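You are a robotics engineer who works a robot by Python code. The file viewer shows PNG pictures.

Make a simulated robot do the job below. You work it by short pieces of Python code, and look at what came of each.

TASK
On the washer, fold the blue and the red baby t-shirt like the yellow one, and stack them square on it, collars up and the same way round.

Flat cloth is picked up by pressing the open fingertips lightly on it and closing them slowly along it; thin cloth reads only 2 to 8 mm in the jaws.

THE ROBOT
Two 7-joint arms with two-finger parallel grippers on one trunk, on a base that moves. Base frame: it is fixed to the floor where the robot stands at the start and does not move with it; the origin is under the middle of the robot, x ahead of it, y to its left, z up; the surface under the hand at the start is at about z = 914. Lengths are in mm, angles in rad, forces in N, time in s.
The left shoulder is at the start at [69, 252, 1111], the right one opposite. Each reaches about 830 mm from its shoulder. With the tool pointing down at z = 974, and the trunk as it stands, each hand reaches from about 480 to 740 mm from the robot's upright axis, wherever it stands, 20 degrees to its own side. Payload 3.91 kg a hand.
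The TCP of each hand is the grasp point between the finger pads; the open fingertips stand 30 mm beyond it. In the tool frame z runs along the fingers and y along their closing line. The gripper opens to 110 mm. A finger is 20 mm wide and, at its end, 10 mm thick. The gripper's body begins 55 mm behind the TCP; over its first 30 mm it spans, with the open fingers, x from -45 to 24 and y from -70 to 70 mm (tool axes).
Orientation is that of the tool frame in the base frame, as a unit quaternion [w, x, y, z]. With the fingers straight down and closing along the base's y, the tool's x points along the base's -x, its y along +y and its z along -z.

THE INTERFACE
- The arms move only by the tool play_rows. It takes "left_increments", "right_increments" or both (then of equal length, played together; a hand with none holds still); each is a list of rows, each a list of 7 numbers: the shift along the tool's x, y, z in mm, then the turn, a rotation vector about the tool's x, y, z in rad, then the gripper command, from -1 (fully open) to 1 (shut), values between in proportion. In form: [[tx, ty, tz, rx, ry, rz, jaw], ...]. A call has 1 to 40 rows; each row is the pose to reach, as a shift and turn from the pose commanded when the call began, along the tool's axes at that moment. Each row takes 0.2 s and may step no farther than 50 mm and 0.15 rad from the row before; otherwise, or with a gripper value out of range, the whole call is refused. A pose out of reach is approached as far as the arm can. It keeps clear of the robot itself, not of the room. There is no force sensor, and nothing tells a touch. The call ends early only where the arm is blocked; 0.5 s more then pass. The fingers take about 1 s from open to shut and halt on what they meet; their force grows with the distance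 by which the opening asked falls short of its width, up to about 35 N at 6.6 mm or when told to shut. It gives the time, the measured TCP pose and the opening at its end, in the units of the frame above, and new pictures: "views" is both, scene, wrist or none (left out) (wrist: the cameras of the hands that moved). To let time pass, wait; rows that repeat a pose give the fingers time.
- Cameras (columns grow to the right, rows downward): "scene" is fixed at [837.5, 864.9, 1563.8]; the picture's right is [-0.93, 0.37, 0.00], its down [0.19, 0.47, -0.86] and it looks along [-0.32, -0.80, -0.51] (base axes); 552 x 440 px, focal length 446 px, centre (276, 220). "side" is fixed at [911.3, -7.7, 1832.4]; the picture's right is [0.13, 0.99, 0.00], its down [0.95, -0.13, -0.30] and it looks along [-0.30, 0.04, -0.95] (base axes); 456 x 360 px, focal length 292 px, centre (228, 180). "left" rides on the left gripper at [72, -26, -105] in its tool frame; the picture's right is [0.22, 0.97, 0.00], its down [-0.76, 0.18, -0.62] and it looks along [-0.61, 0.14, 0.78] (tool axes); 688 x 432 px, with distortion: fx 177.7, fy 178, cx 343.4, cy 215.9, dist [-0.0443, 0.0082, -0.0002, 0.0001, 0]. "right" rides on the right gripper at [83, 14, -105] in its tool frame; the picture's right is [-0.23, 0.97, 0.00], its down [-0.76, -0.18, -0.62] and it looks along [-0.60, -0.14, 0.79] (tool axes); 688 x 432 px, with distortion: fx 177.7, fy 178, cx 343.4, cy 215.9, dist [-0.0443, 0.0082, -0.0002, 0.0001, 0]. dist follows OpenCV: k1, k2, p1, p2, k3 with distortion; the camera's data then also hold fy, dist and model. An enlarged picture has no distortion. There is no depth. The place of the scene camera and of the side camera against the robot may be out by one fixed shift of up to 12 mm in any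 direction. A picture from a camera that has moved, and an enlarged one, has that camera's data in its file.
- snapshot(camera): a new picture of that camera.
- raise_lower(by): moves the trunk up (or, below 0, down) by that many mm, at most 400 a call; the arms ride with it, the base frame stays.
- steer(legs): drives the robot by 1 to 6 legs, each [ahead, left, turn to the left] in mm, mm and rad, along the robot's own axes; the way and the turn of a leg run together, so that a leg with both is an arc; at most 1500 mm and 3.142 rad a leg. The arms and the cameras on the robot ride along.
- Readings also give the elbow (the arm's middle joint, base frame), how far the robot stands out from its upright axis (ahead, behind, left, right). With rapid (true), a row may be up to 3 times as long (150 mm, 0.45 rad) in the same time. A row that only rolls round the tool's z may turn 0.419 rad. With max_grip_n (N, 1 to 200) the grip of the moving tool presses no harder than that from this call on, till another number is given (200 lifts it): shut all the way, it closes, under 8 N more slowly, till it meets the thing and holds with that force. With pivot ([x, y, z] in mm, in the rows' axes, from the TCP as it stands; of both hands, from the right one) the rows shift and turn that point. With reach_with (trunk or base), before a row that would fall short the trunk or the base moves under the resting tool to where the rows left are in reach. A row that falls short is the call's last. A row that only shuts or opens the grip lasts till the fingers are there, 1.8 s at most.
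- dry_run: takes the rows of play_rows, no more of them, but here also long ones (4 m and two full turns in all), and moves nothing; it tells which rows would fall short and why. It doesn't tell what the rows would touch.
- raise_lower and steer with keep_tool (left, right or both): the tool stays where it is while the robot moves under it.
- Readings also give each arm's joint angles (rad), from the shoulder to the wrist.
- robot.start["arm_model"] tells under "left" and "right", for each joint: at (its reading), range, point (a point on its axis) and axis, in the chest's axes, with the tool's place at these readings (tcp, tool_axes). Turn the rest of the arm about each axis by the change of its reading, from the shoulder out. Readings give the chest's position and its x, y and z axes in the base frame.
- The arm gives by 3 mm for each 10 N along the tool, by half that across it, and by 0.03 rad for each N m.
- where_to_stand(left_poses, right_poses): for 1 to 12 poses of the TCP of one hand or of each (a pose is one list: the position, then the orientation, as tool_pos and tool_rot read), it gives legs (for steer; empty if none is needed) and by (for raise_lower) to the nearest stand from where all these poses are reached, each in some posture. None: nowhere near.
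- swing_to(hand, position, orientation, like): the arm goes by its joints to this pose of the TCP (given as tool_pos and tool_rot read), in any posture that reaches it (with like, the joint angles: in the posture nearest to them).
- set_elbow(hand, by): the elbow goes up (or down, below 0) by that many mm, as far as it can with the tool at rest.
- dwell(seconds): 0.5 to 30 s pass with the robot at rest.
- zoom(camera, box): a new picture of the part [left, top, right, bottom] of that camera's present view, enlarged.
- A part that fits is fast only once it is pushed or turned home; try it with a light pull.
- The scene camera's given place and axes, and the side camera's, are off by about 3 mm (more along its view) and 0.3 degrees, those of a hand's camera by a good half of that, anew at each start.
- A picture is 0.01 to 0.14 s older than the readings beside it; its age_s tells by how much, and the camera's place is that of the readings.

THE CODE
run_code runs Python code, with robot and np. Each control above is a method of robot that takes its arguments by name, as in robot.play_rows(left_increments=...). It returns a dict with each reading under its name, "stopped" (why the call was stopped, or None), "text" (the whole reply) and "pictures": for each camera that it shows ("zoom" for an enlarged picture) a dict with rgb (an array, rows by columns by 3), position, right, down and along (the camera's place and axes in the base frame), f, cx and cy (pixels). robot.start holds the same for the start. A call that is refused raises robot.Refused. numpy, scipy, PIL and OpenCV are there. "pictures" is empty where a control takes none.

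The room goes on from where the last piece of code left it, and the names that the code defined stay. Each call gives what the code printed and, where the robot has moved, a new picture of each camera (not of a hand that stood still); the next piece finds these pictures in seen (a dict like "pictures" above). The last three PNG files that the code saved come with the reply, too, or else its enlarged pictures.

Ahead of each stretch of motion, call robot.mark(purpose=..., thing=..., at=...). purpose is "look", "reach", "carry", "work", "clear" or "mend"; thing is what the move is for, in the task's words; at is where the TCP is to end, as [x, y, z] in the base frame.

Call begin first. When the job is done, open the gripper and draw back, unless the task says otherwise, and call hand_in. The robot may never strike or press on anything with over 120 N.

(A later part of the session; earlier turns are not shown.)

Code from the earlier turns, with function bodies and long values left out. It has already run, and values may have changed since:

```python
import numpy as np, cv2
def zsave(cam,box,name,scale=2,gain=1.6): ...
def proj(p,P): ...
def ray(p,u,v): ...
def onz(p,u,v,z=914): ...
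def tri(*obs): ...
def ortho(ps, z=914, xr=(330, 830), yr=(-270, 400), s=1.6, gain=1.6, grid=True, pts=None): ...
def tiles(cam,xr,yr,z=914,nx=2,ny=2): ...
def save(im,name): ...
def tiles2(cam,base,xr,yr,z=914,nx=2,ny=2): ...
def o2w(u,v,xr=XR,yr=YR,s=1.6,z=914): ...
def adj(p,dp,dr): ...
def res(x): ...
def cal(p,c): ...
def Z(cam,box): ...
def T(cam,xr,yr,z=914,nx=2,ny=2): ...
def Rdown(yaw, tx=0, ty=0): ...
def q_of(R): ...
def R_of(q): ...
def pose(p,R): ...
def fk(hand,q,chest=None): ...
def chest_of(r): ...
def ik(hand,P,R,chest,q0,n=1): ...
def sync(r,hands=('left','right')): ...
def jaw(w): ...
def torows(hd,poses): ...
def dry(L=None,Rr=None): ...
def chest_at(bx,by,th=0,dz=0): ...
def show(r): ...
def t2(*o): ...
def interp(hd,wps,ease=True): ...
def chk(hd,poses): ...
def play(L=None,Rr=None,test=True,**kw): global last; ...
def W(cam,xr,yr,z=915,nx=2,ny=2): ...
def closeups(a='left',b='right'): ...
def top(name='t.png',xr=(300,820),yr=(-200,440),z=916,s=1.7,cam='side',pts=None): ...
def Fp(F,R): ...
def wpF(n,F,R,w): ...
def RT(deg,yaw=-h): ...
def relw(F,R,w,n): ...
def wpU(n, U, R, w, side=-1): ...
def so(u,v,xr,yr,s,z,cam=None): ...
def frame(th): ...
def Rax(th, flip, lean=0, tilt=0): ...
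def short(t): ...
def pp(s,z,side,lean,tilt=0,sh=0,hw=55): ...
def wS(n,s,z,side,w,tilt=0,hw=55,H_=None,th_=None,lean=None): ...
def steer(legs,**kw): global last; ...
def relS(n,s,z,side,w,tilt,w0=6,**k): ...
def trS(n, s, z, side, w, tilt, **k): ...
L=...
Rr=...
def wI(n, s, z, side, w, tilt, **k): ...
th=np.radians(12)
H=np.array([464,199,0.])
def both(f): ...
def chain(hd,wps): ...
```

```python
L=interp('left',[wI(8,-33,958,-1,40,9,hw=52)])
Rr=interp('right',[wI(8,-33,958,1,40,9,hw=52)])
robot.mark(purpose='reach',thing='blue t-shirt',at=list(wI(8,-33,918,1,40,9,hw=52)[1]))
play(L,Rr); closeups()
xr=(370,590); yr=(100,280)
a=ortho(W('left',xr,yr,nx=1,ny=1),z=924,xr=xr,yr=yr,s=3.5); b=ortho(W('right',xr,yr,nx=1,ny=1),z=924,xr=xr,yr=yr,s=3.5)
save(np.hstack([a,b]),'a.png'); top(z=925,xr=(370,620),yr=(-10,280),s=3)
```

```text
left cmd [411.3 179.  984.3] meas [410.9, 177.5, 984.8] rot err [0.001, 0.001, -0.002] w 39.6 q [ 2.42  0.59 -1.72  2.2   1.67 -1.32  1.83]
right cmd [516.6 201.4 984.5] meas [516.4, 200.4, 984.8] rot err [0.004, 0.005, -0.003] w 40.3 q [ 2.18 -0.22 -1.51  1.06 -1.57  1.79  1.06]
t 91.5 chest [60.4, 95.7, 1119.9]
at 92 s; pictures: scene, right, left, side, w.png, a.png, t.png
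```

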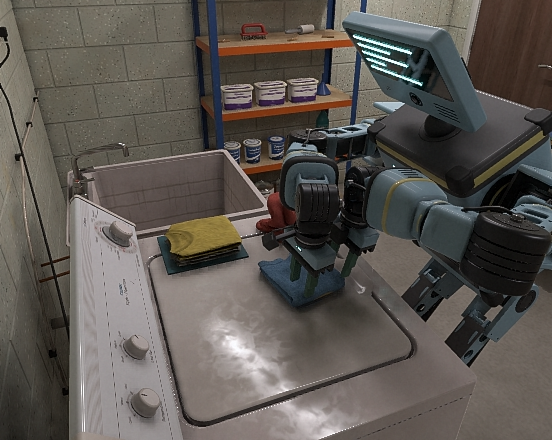

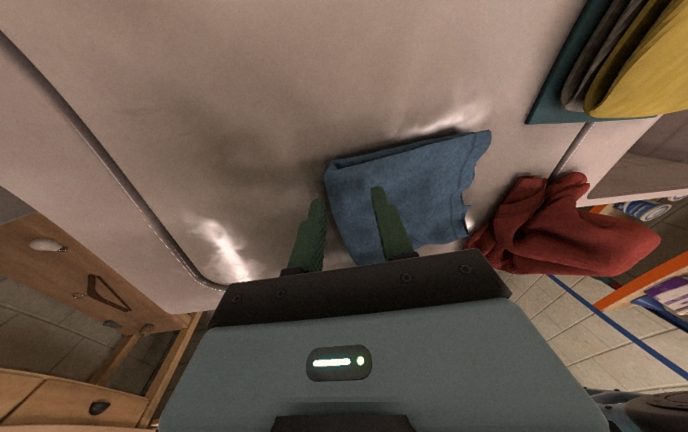

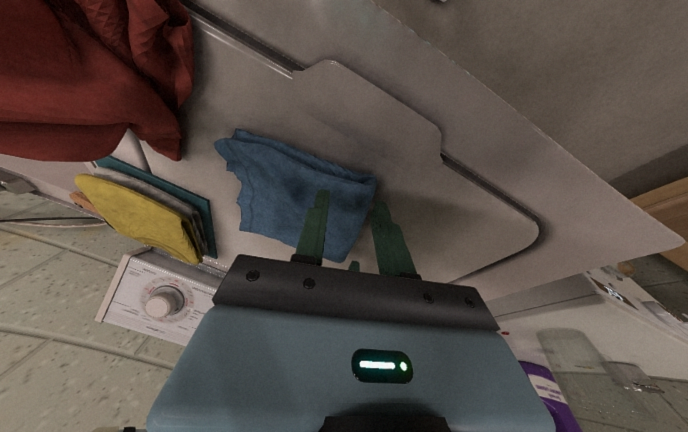

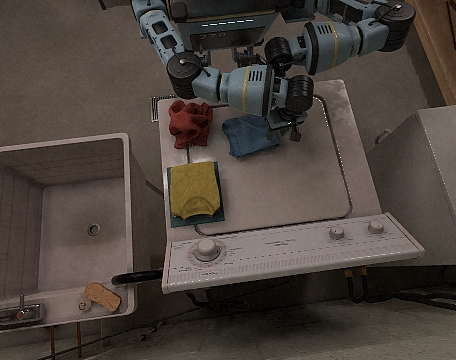

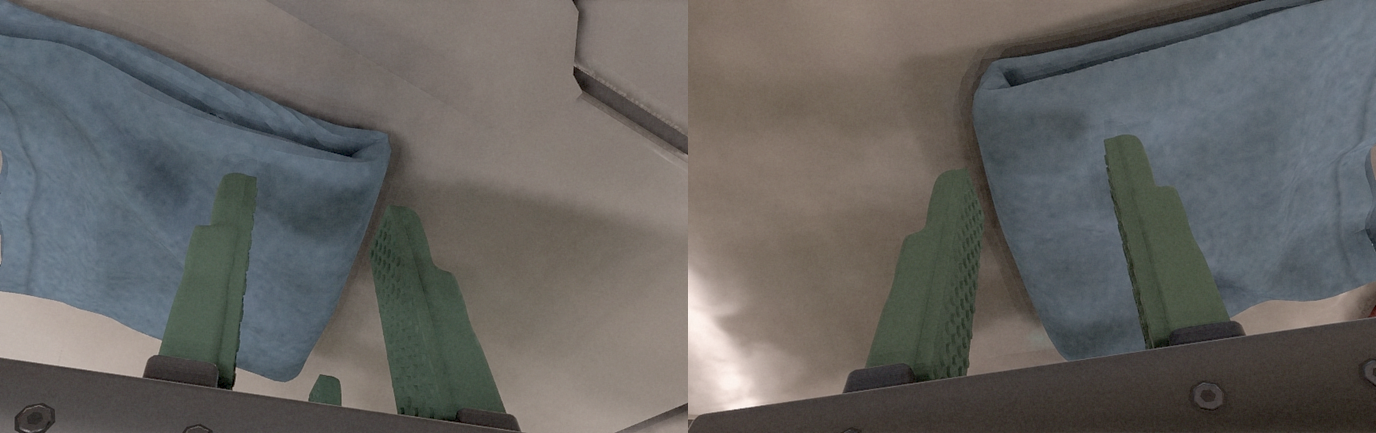

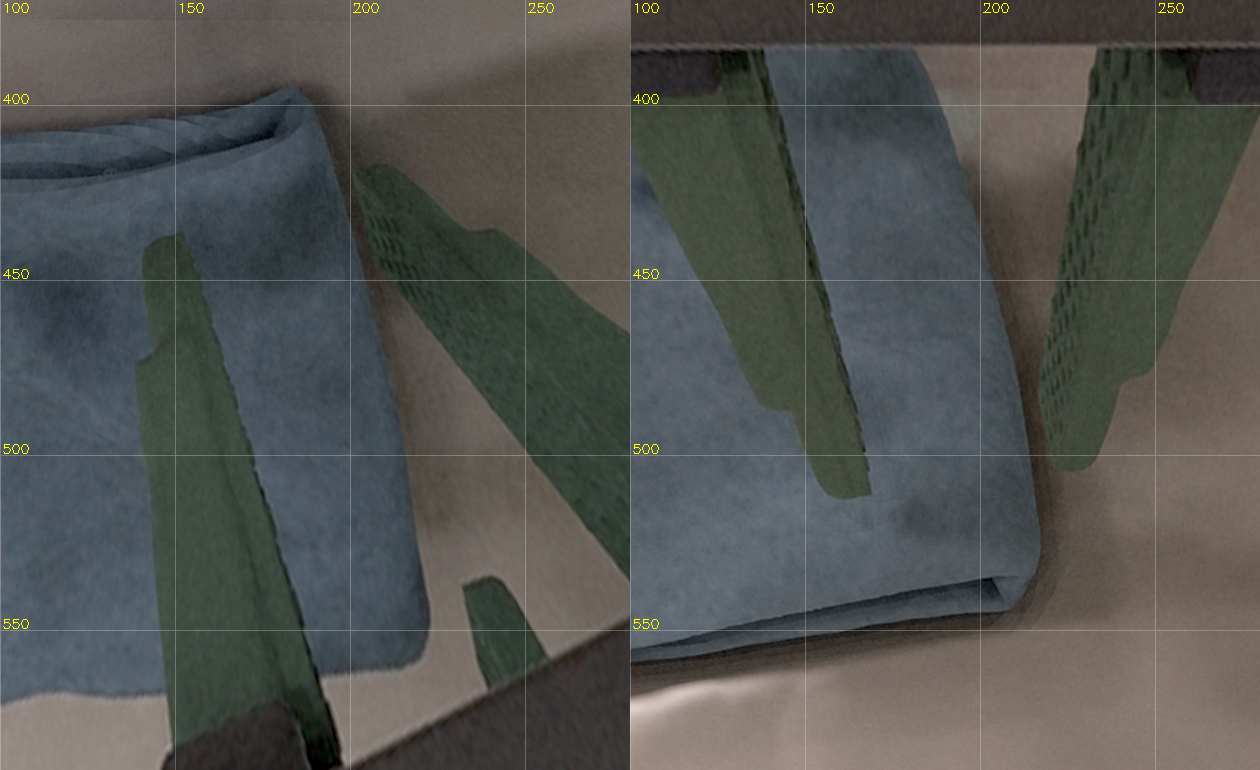

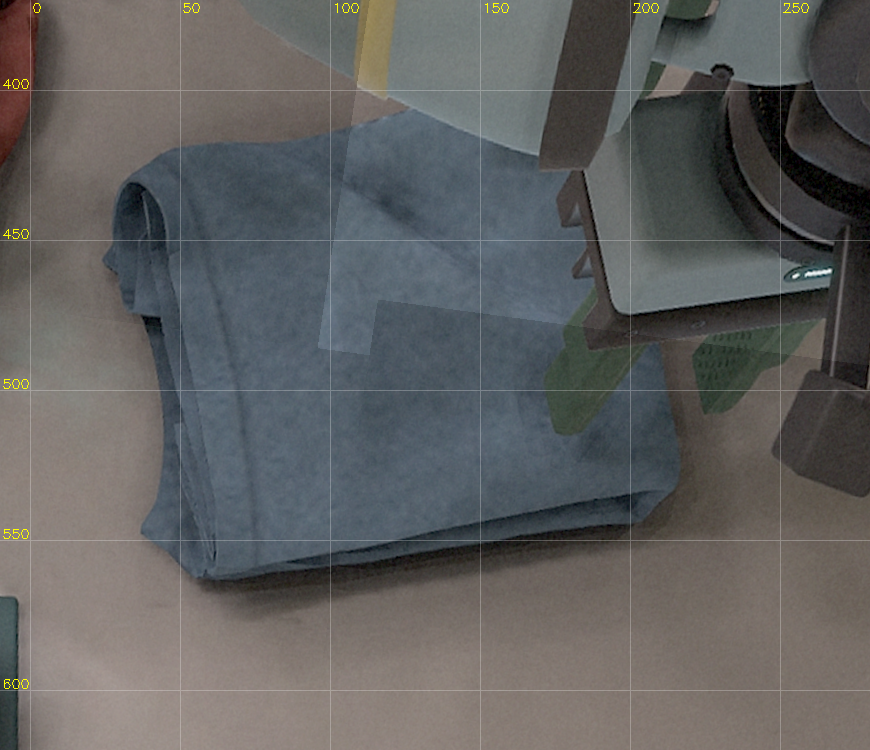

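```python
L=interp('left',[wI(3,-24,934,-1,40,9,hw=50),wI(3,-24,918.5,-1,40,9,hw=50)])
Rr=interp('right',[wI(3,-23,934,1,40,9,hw=53),wI(3,-23,917.5,1,40,9,hw=53)])
play(L,Rr); closeups(); zsave('scene',[260,250,380,330],'a.png');
```

```text
left cmd [411.4 188.2 944.8] meas [410.7, 187.3, 945.9] rot err [0.001, 0.001, -0.002] w 39.6 q [ 2.34  0.61 -1.78  2.24  1.55 -1.27  1.84]
right cmd [515.5 211.4 944. ] meas [515.2, 210.4, 946.9] rot err [-0.0, 0.002, -0.005] w 40.6 q [ 2.1  -0.25 -1.53  1.03 -1.64  1.75  1.06]
t 93.5 chest [59.6, 95.5, 1122.4]
at 94 s; pictures: scene, right, left, side, w.png, a.png
```

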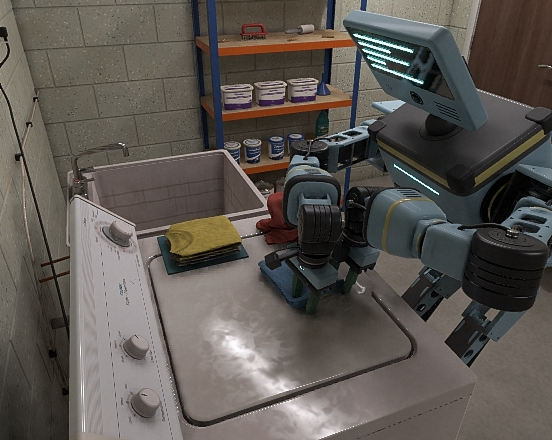

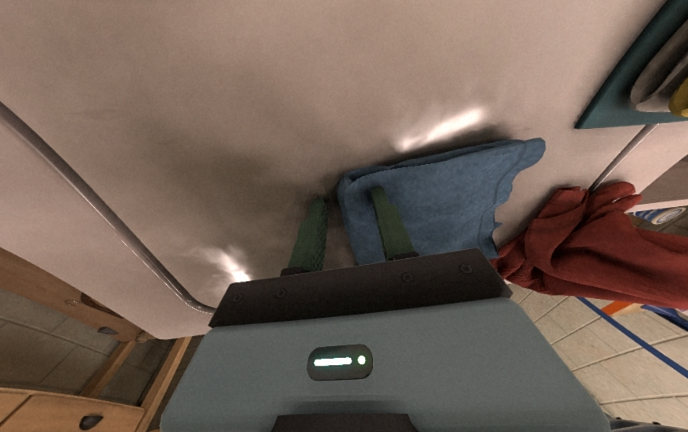

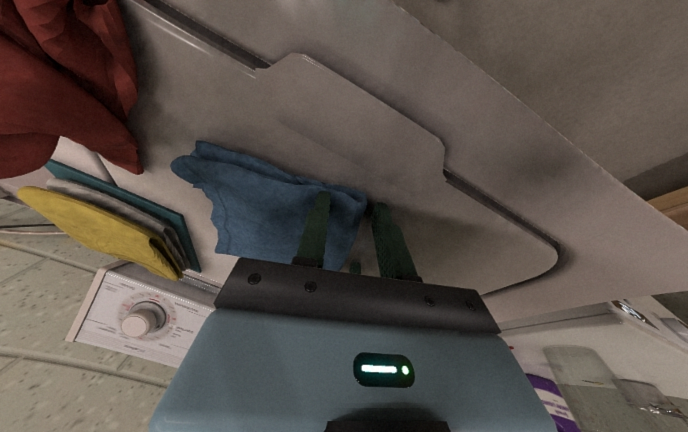

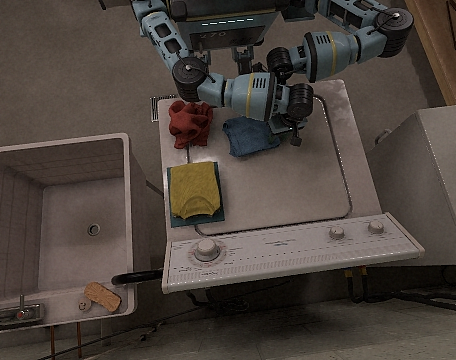

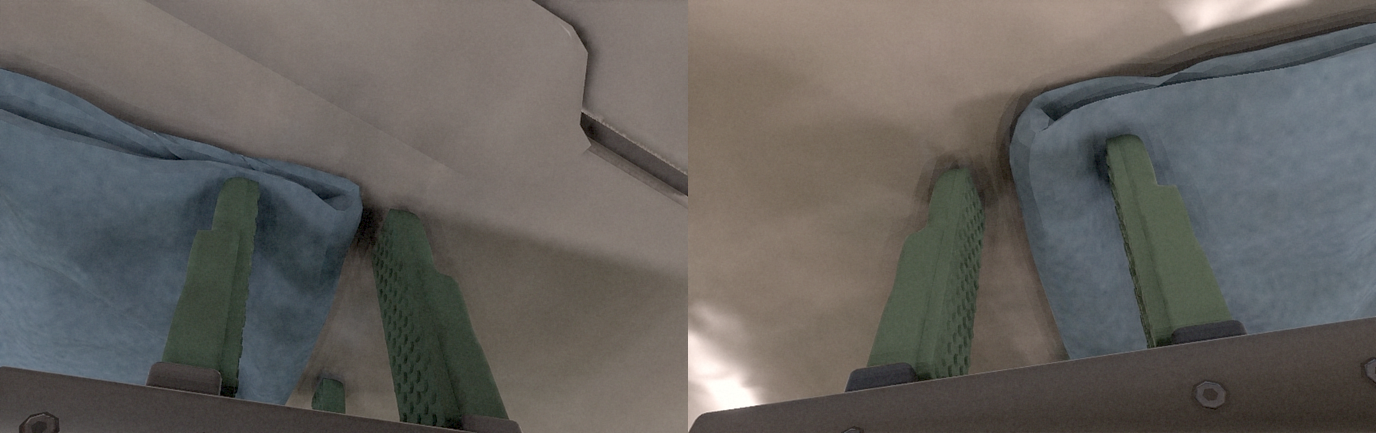

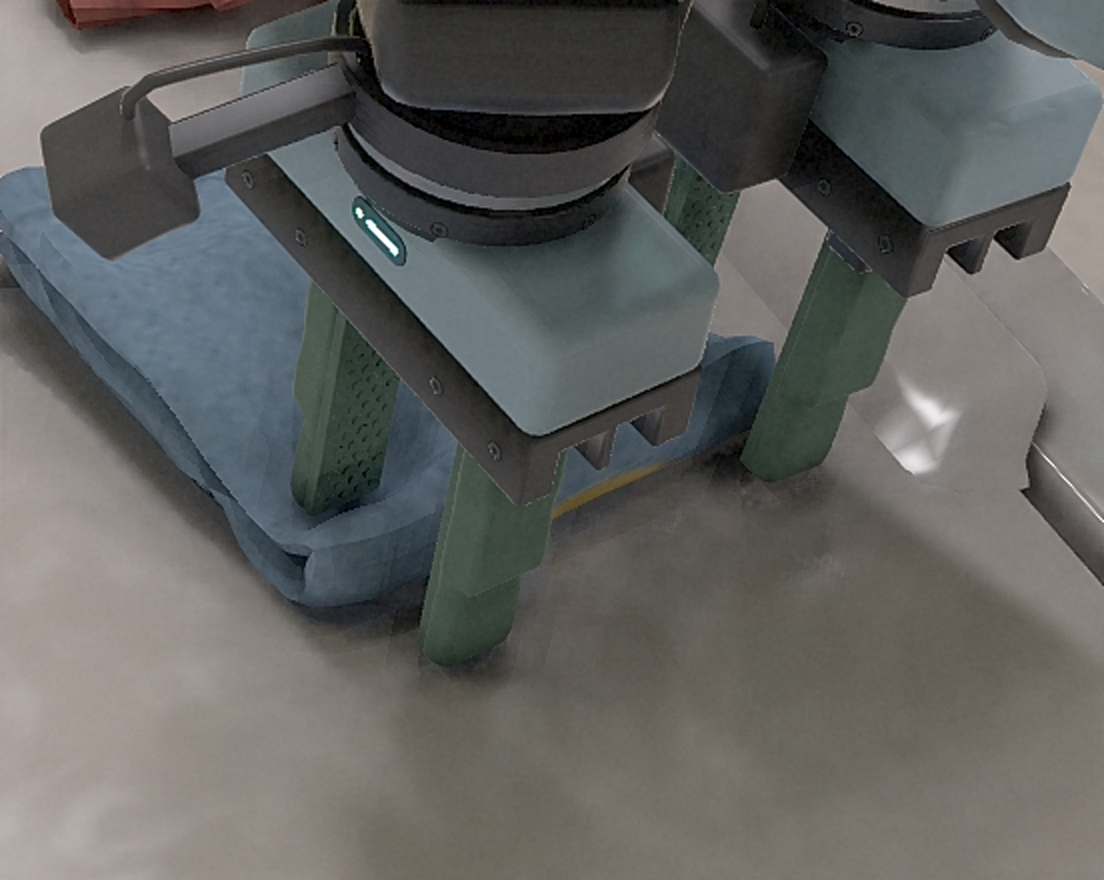

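```python
L=interp('left',[wI(8,-24,917.5,-1,12,13,hw=50)],ease=False); L+= [(L[-1][0],L[-1][1],1.0)]
Rr=interp('right',[wI(8,-23,918,1,12,11.5,hw=53)],ease=False); Rr+= [(Rr[-1][0],Rr[-1][1],1.0)]
robot.mark(purpose='work',thing='blue t-shirt',at=list(Rr[-1][0]))
play(L,Rr); closeups(); zsave('scene',[260,250,380,330],'a.png');
```

```text
left cmd [413.9 176.6 945.2] meas [413.3, 175.5, 947.1] rot err [-0.002, -0.004, 0.001] w 7.6 q [ 2.31  0.62 -1.76  2.24  1.51 -1.22  1.86]
right cmd [518.2 199.1 946.2] meas [516.6, 198.9, 950.1] rot err [0.003, 0.001, -0.006] w 8.9 q [ 2.11 -0.23 -1.54  1.05 -1.64  1.78  1.07]
t 100.9 chest [59.3, 95.4, 1122.3]
at 101 s; pictures: scene, right, left, side, w.png, a.png
```

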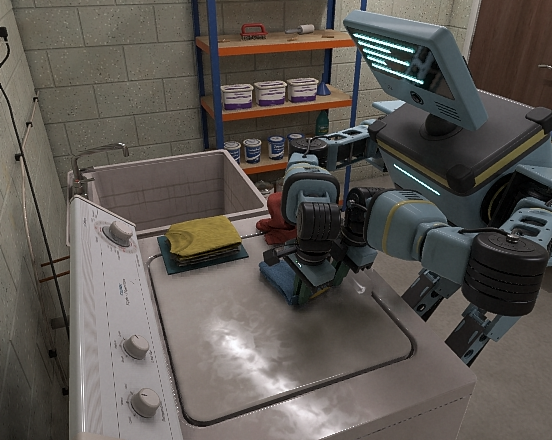

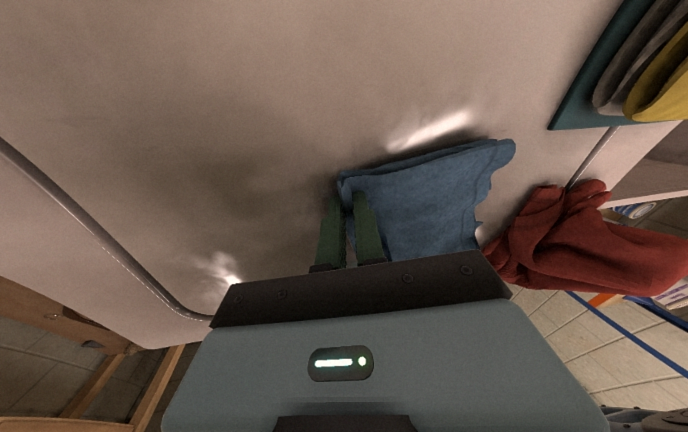

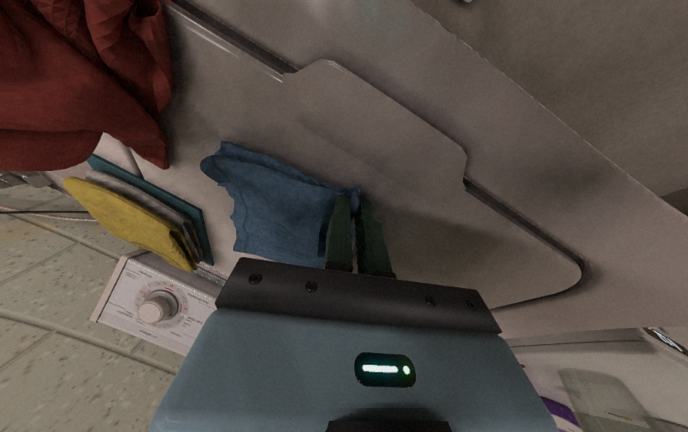

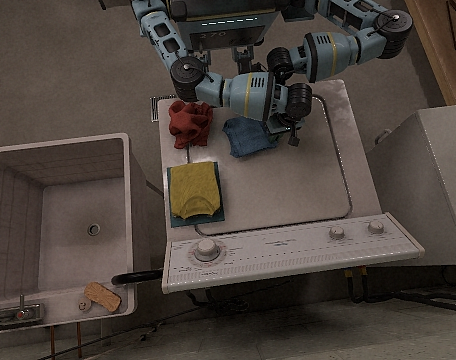

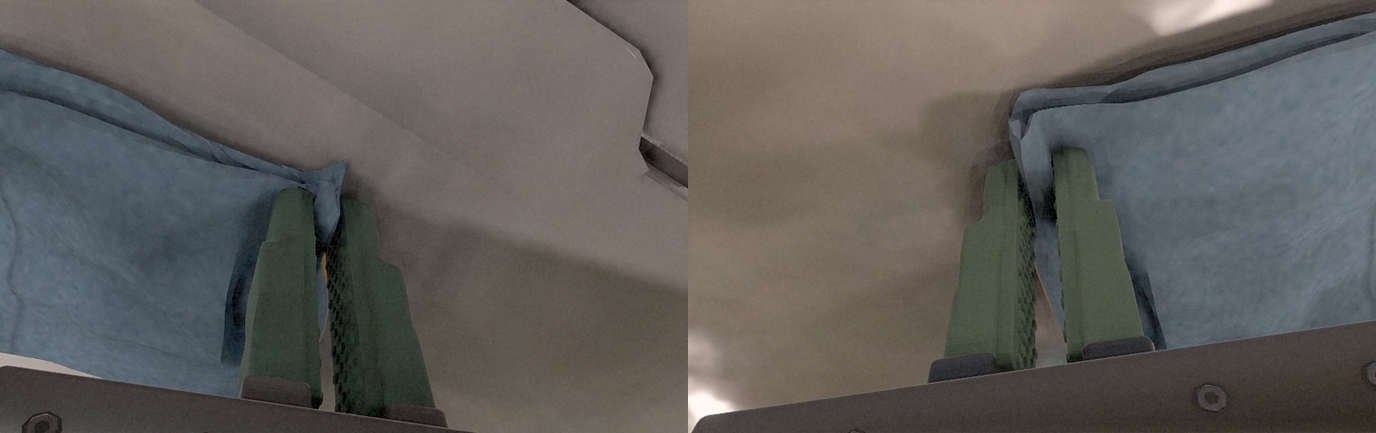

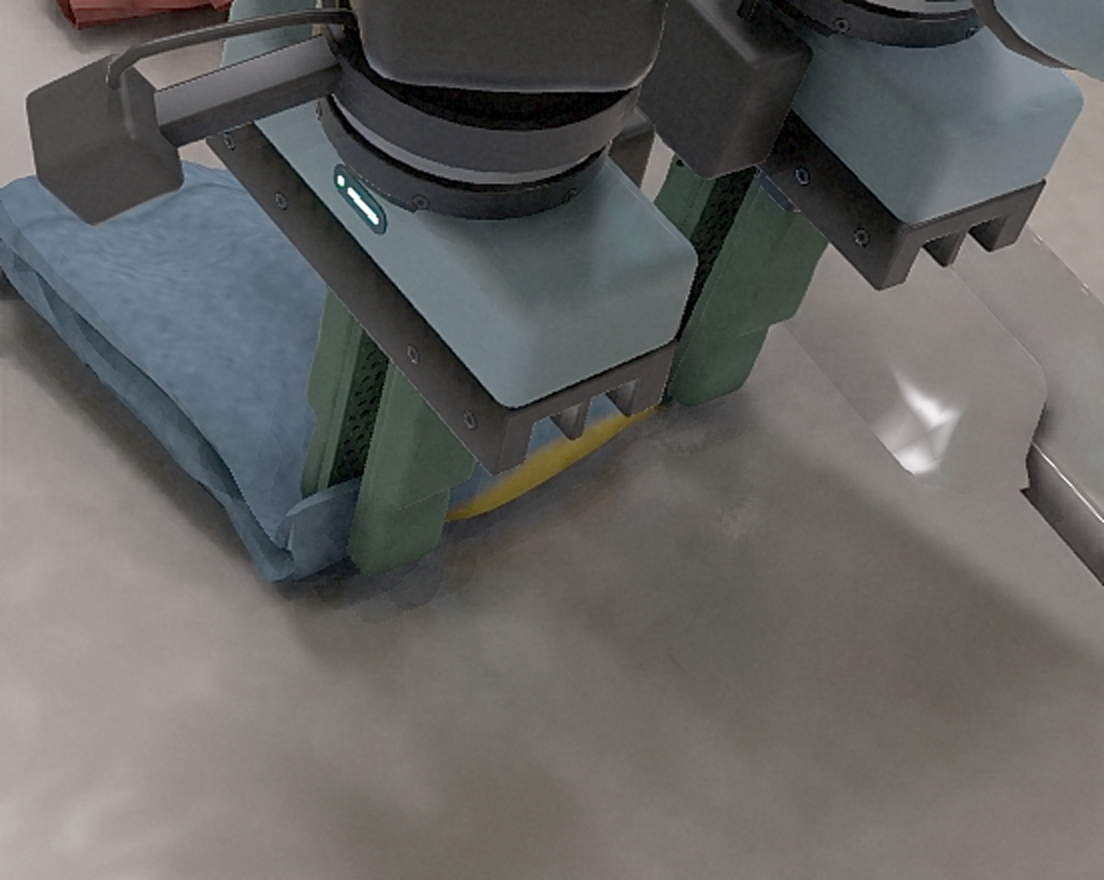

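```python
H1=H+np.array([0,0,0.])
L=interp('left',[wS(3,-26,950,-1,0,11,hw=51),wS(5,-62,1040,-1,0,4,hw=52),wS(5,-75,1112,-1,0,0,hw=52,H_=H+[10,0,0])])
Rr=interp('right',[wS(3,-26,950,1,0,10,hw=53),wS(5,-62,1040,1,0,4,hw=53),wS(5,-75,1112,1,0,0,hw=53,H_=H+[10,0,0])])
robot.mark(purpose='carry',thing='blue t-shirt',at=[585,-139,990])
play(L,Rr); closeups(); zsave('scene',[220,130,400,320],'a.png');
```

```text
left cmd [ 435.2  114.1 1141.8] meas [435.1, 112.4, 1142.1] rot err [-0.001, -0.001, 0.001] w 7.3 q [ 2.65  0.27 -1.56  1.7   2.02 -1.66  1.66]
right cmd [ 541.4  136.7 1142. ] meas [540.5, 134.3, 1142.5] rot err [0.001, 0.006, 0.001] w 7.9 q [ 2.48 -0.04 -1.49  1.   -1.25  1.84  0.89]
t 103.9 chest [60.1, 95.3, 1120.4]
at 104 s; pictures: scene, right, left, side, w.png, a.png
```

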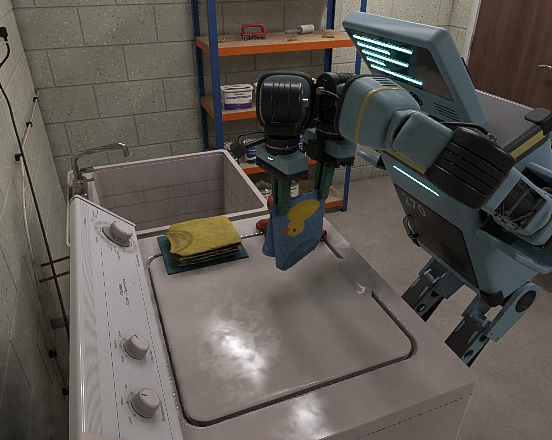

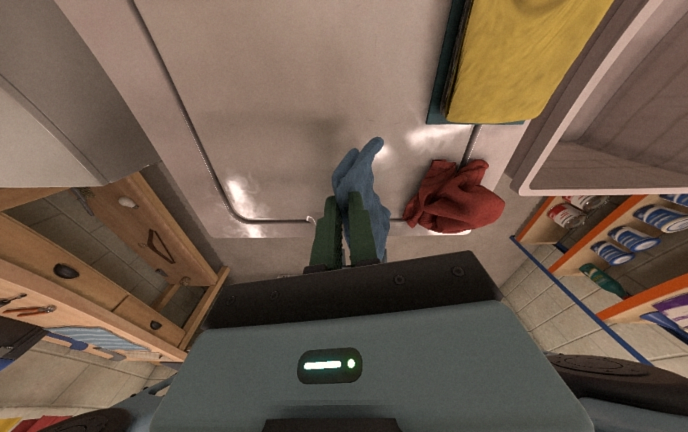

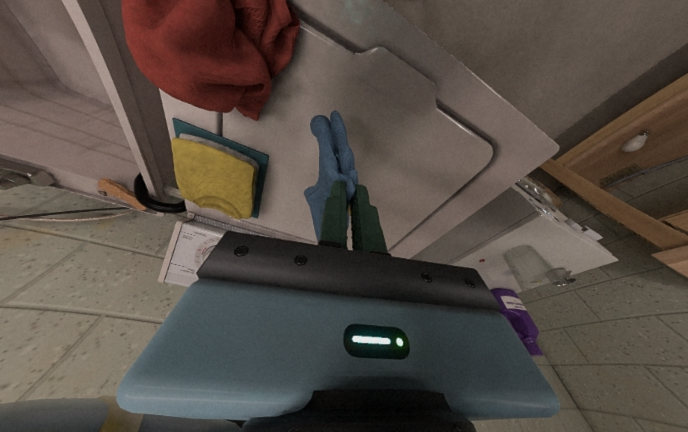

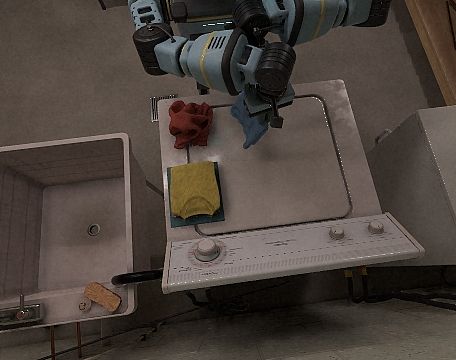

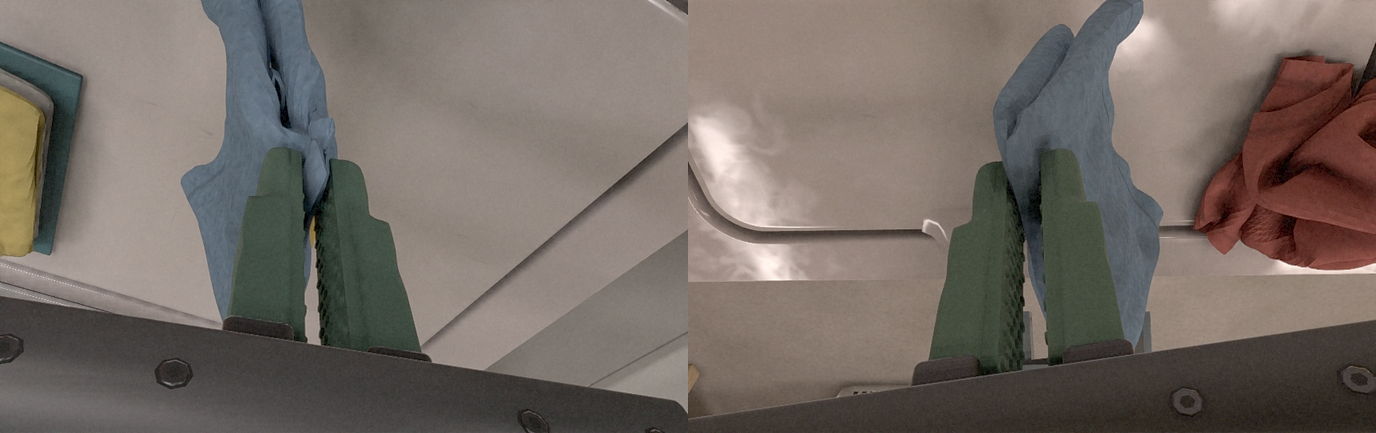

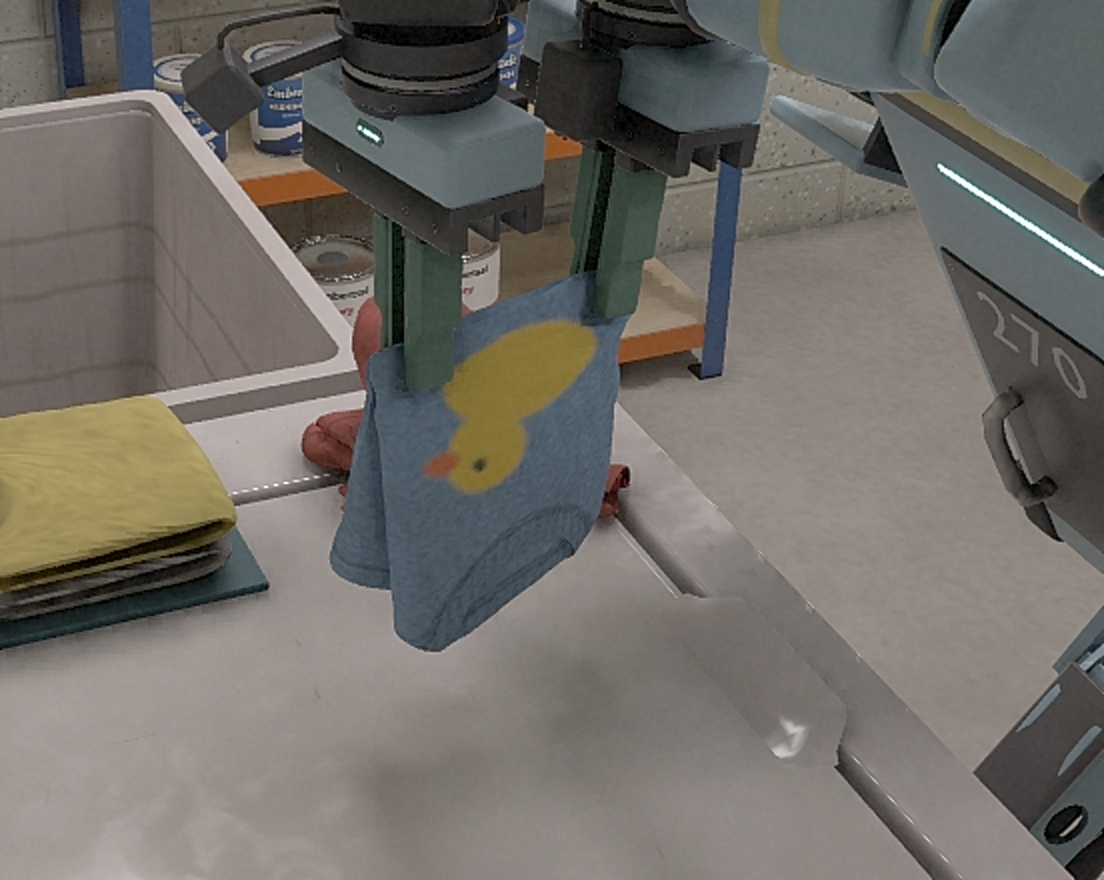

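```python
def carry(side,lst,hw):
    return [wS(n,0,z,side,0,tl,hw=hw,H_=np.array([*Hc,0.]),th_=np.radians(t)) for n,t,Hc,z,tl in lst]
lst=[(5,-20,(550,120),1124,-8),(5,-55,(635,105),1128,-22),(6,-90,(722,96),1126,-35)]
L=interp('left',carry(-1,lst,52)); Rr=interp('right',carry(1,lst,53)); print(chk('left',L),chk('right',Rr))
play(L,Rr)
steer([[0,-183,0]])
closeups(); zsave('scene',[130,130,290,290],'a.png'); zsave('side',[140,120,260,240],'b.png');
```

```text
(np.float64(24.3), 0.131) (np.float64(18.4), 0.131)
left cmd [ 704.9  151.7 1150.4] meas [705.0, 150.7, 1150.8] rot err [-0.001, 0.001, -0.005] w 6.9 q [ 2.43  0.21 -1.57  1.07  1.46 -1.31 -0.72]
right cmd [ 704.8   43.  1150.6] meas [704.8, 42.1, 1150.0] rot err [0.004, -0.004, -0.005] w 7.3 q [ 2.5   0.14 -1.7   1.03 -1.66  1.34  2.48]
t 108.2 chest [60.2, 95.9, 1120.8]
steer None [8.3, -84.8, -0.006] [59.4, -85.6, 1120.8] [704.6, -37.7, 1150.8] [703.6, -146.3, 1150.0] 6.9 7.3
at 111 s; pictures: scene, right, left, side, w.png, a.png, b.png
```

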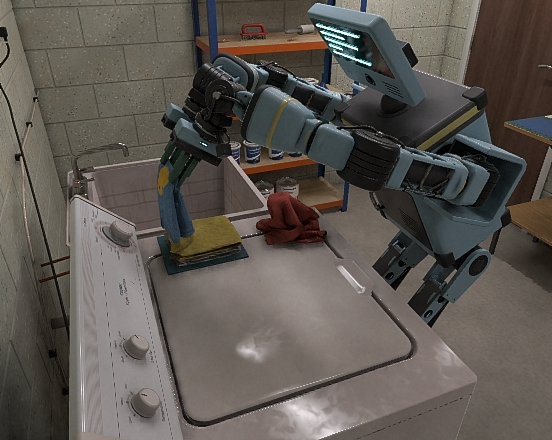

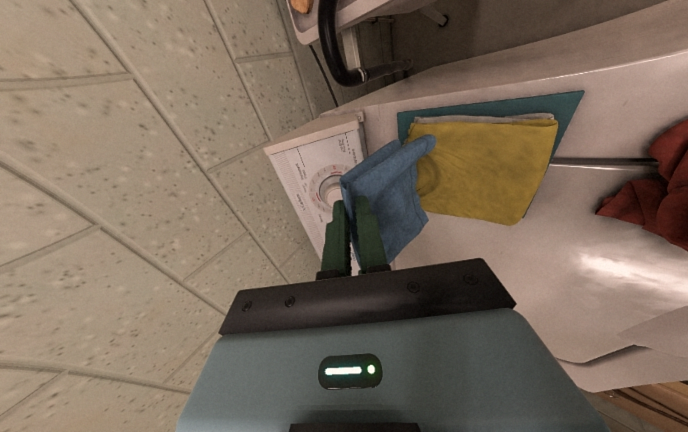

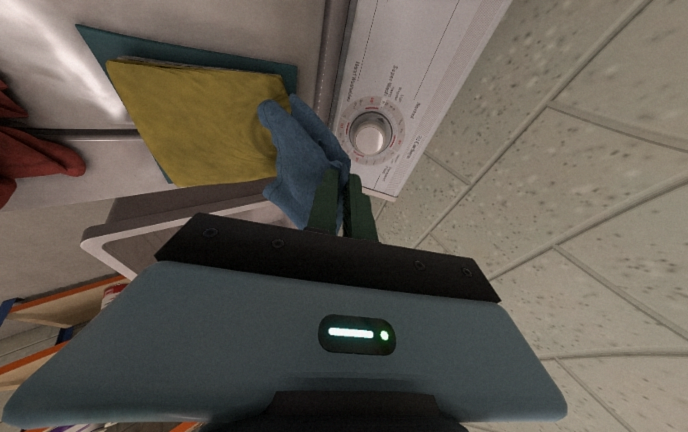

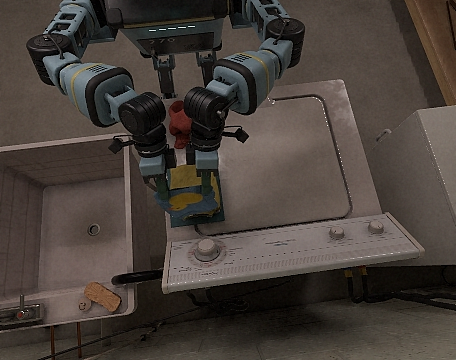

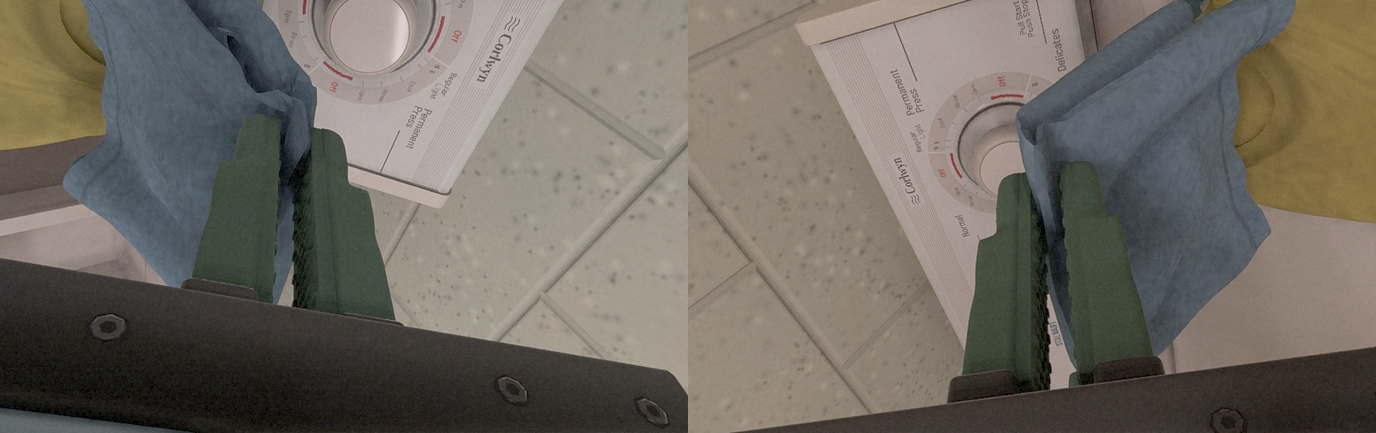

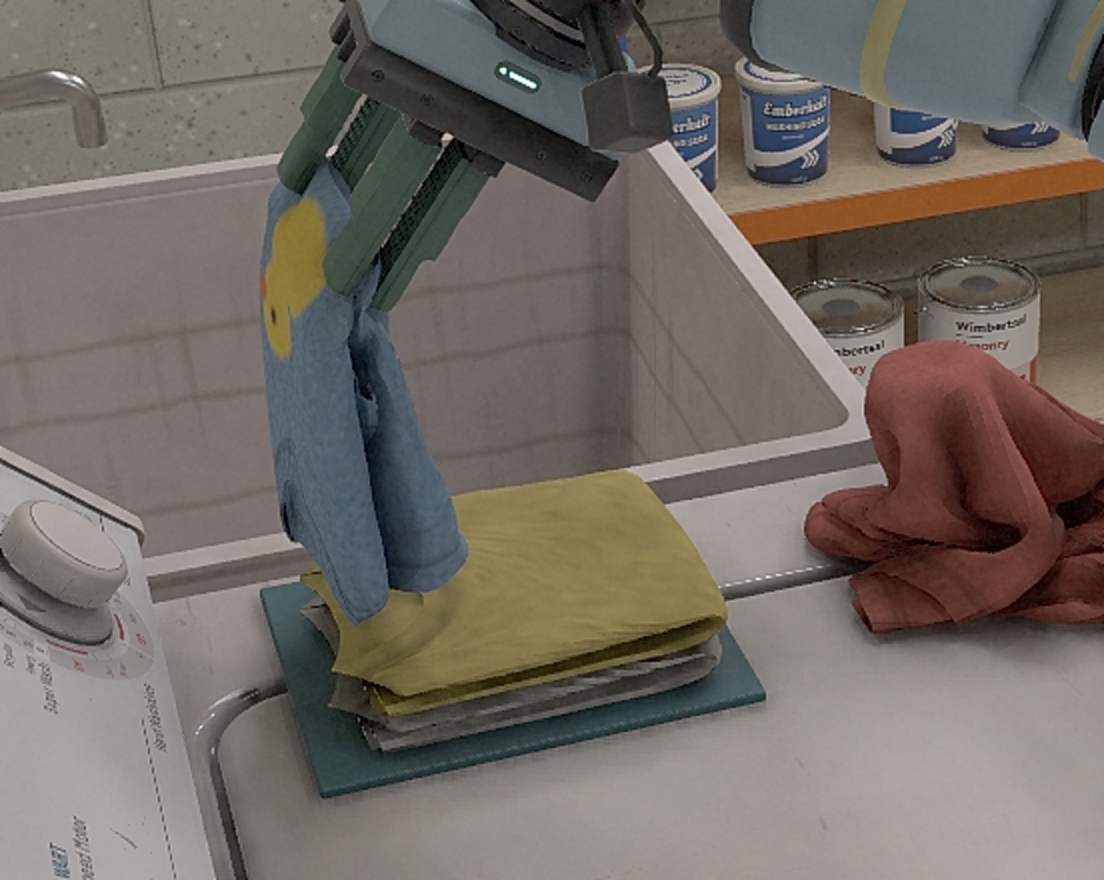

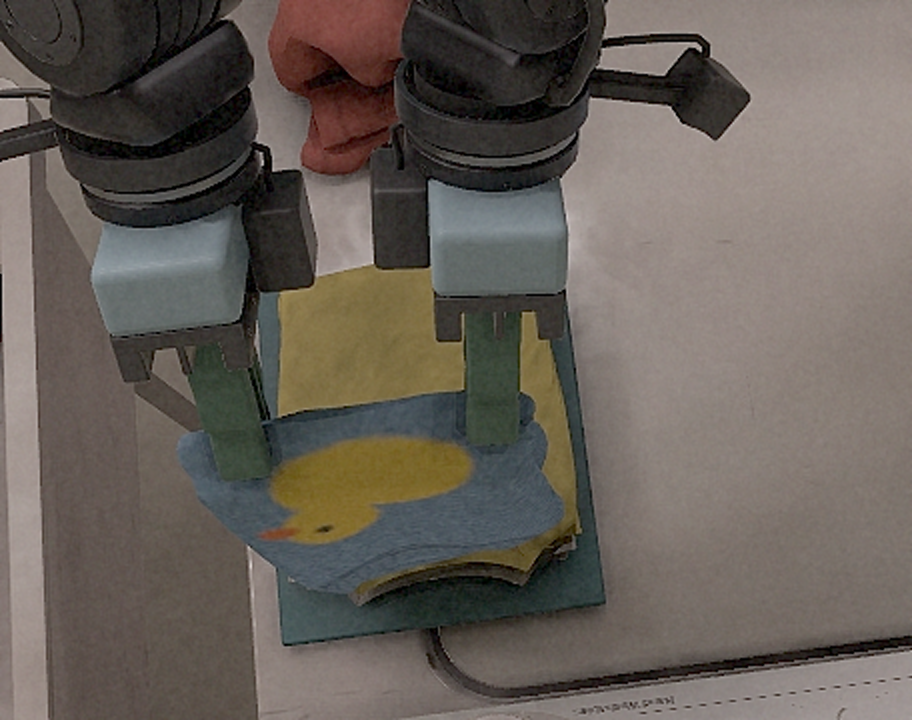

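```python
pS=Z('scene',[130,130,290,290]); pSi=Z('side',[140,120,260,240])
pl=zsave('left',[230,70,370,240],'a.png'); pr=zsave('right',[330,110,470,270],'b.png')
```

```text
at 111 s; pictures: a.png, b.png
```

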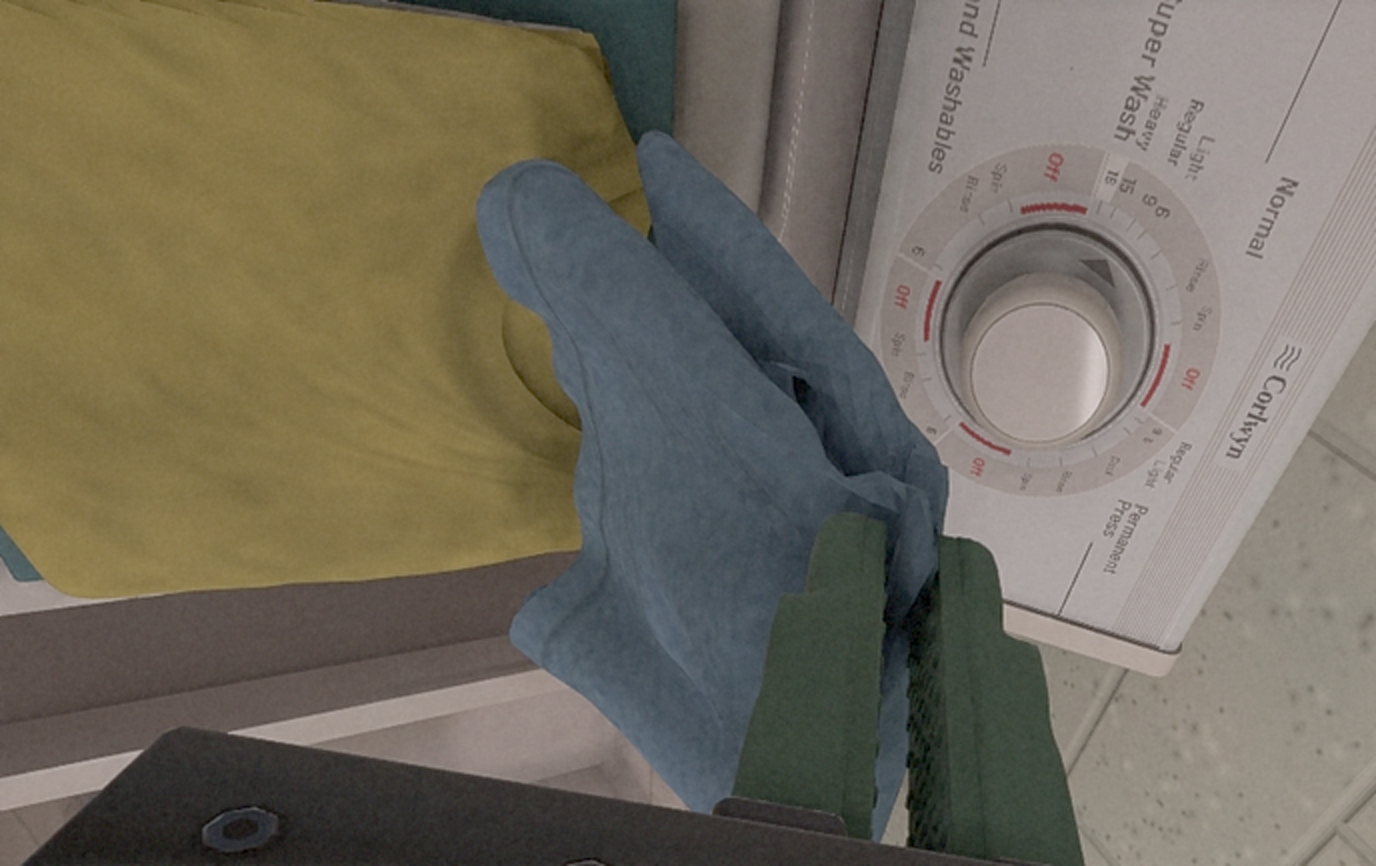

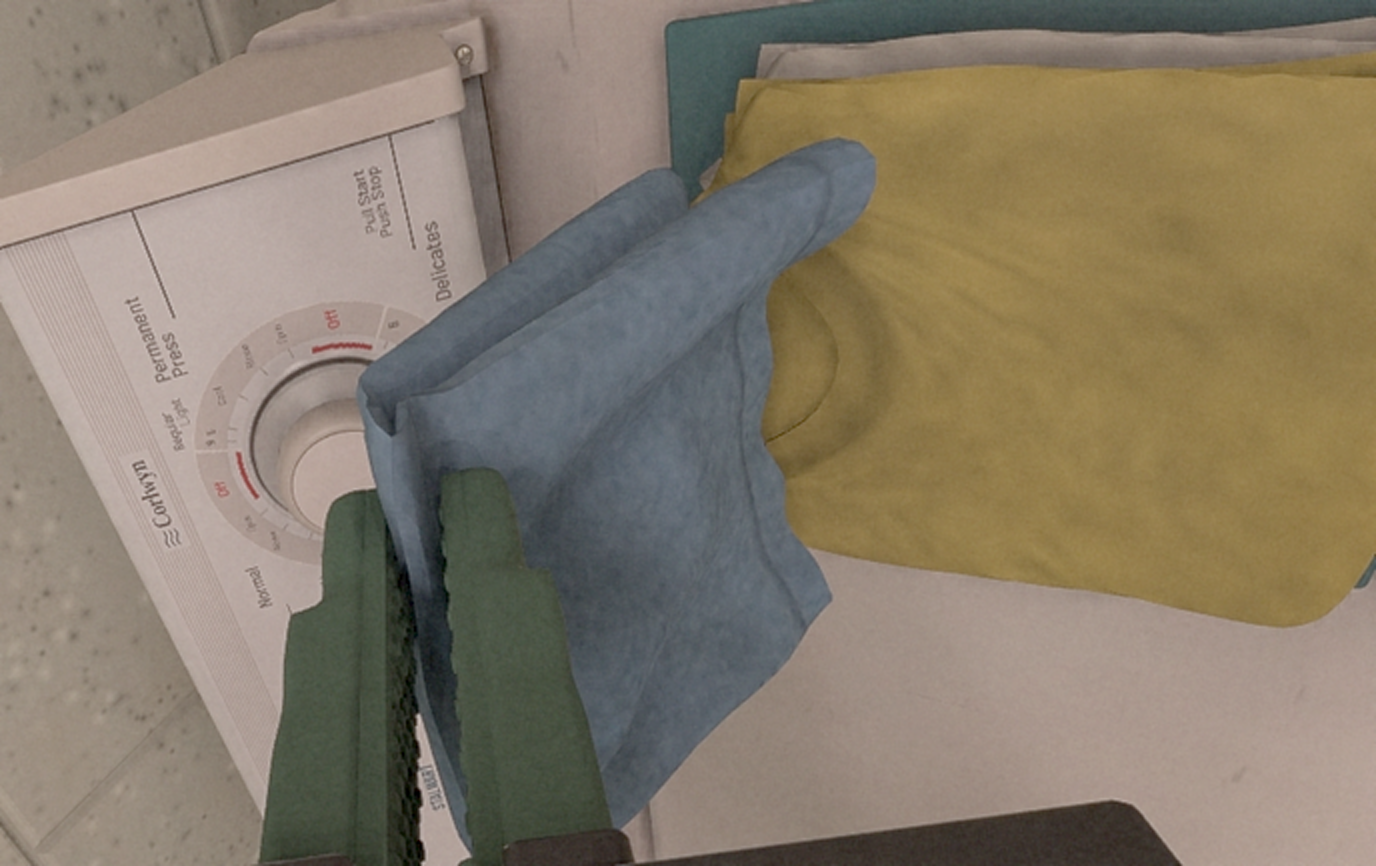

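```python
print('hem L',t2((pl,478,210),(pr,831,597),(pS,467,548)))
print('hem R',t2((pl,511,633),(pr,875,170)))
print('hem mid',t2((pl,582,440),(pr,765,420)))
print('shoulder L',t2((pl,648,135),(pS,352,622)))
print('shoulder R',t2((pr,680,180),(pSi,300,578)))
print('yellow neck',t2((pl,503,335),(pr,836,365)))
xr=(540,800); yr=(-210,40)
a=ortho(W('left',xr,yr,950,1,1),z=950,xr=xr,yr=yr,s=2.5); b=ortho(W('right',xr,yr,950,1,1),z=950,xr=xr,yr=yr,s=2.5)
save(np.hstack([a,b]),'a.png')
```

```text
hem L (array([ 687.5,  -32.3, 1002.7]), [4.5, 2.9, 4.0])
hem R (array([ 685.9, -154.2,  990.7]), [0.0, 0.0])
hem mid (array([709.4, -87.8, 993.3]), [0.5, 0.5])
shoulder L (array([736. , -18.1, 987.6]), [5.9, 5.9])
shoulder R (array([ 740. , -150.4,  973.5]), [3.1, 3.1])
yellow neck (array([703.1, -80.4, 946.3]), [0.4, 0.4])
at 111 s; pictures: a.png
```

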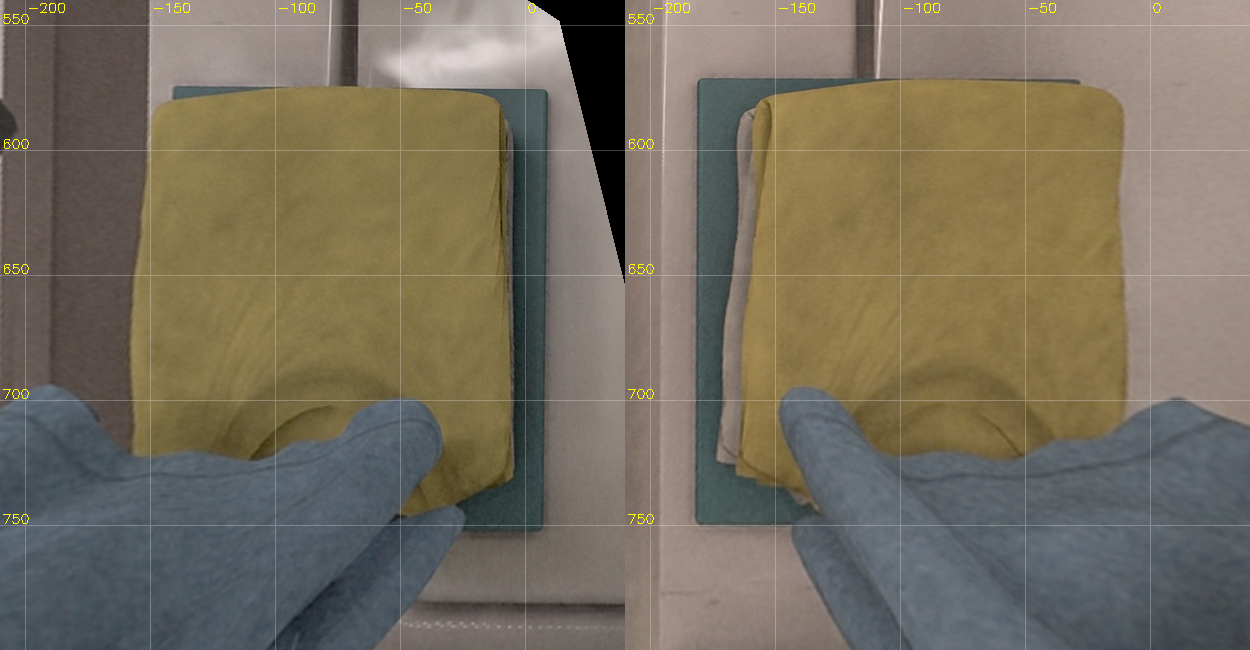

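```python
lst=[(4,-90,(761,-84),1098,-35),(2,-90,(754,-84),1081,-33),(3,-90,(725,-84),1076,-28),(3,-90,(690,-84),1066,-24)]
L=interp('left',carry(-1,lst,52)); Rr=interp('right',carry(1,lst,53)); print(chk('left',L),chk('right',Rr))
play(L,Rr)
zsave('scene',[130,150,270,290],'a.png'); zsave('left',[200,60,400,240],'b.png'); zsave('right',[300,80,500,270],'c.png');
```

```text
(np.float64(16.7), 0.029) (np.float64(16.8), 0.029)
left cmd [ 677.9  -28.3 1093.2] meas [677.9, -27.1, 1093.2] rot err [0.001, -0.004, 0.0] w 6.9 q [ 2.36  0.26 -1.56  1.15  1.53 -1.4  -0.67]
right cmd [ 677.8 -137.  1093.4] meas [677.6, -136.3, 1093.5] rot err [-0.002, -0.001, 0.004] w 7.3 q [ 2.42  0.14 -1.68  1.05 -1.58  1.43  2.48]
t 113.7 chest [59.4, -84.7, 1121.0]
at 114 s; pictures: scene, right, left, side, a.png, b.png, c.png
```

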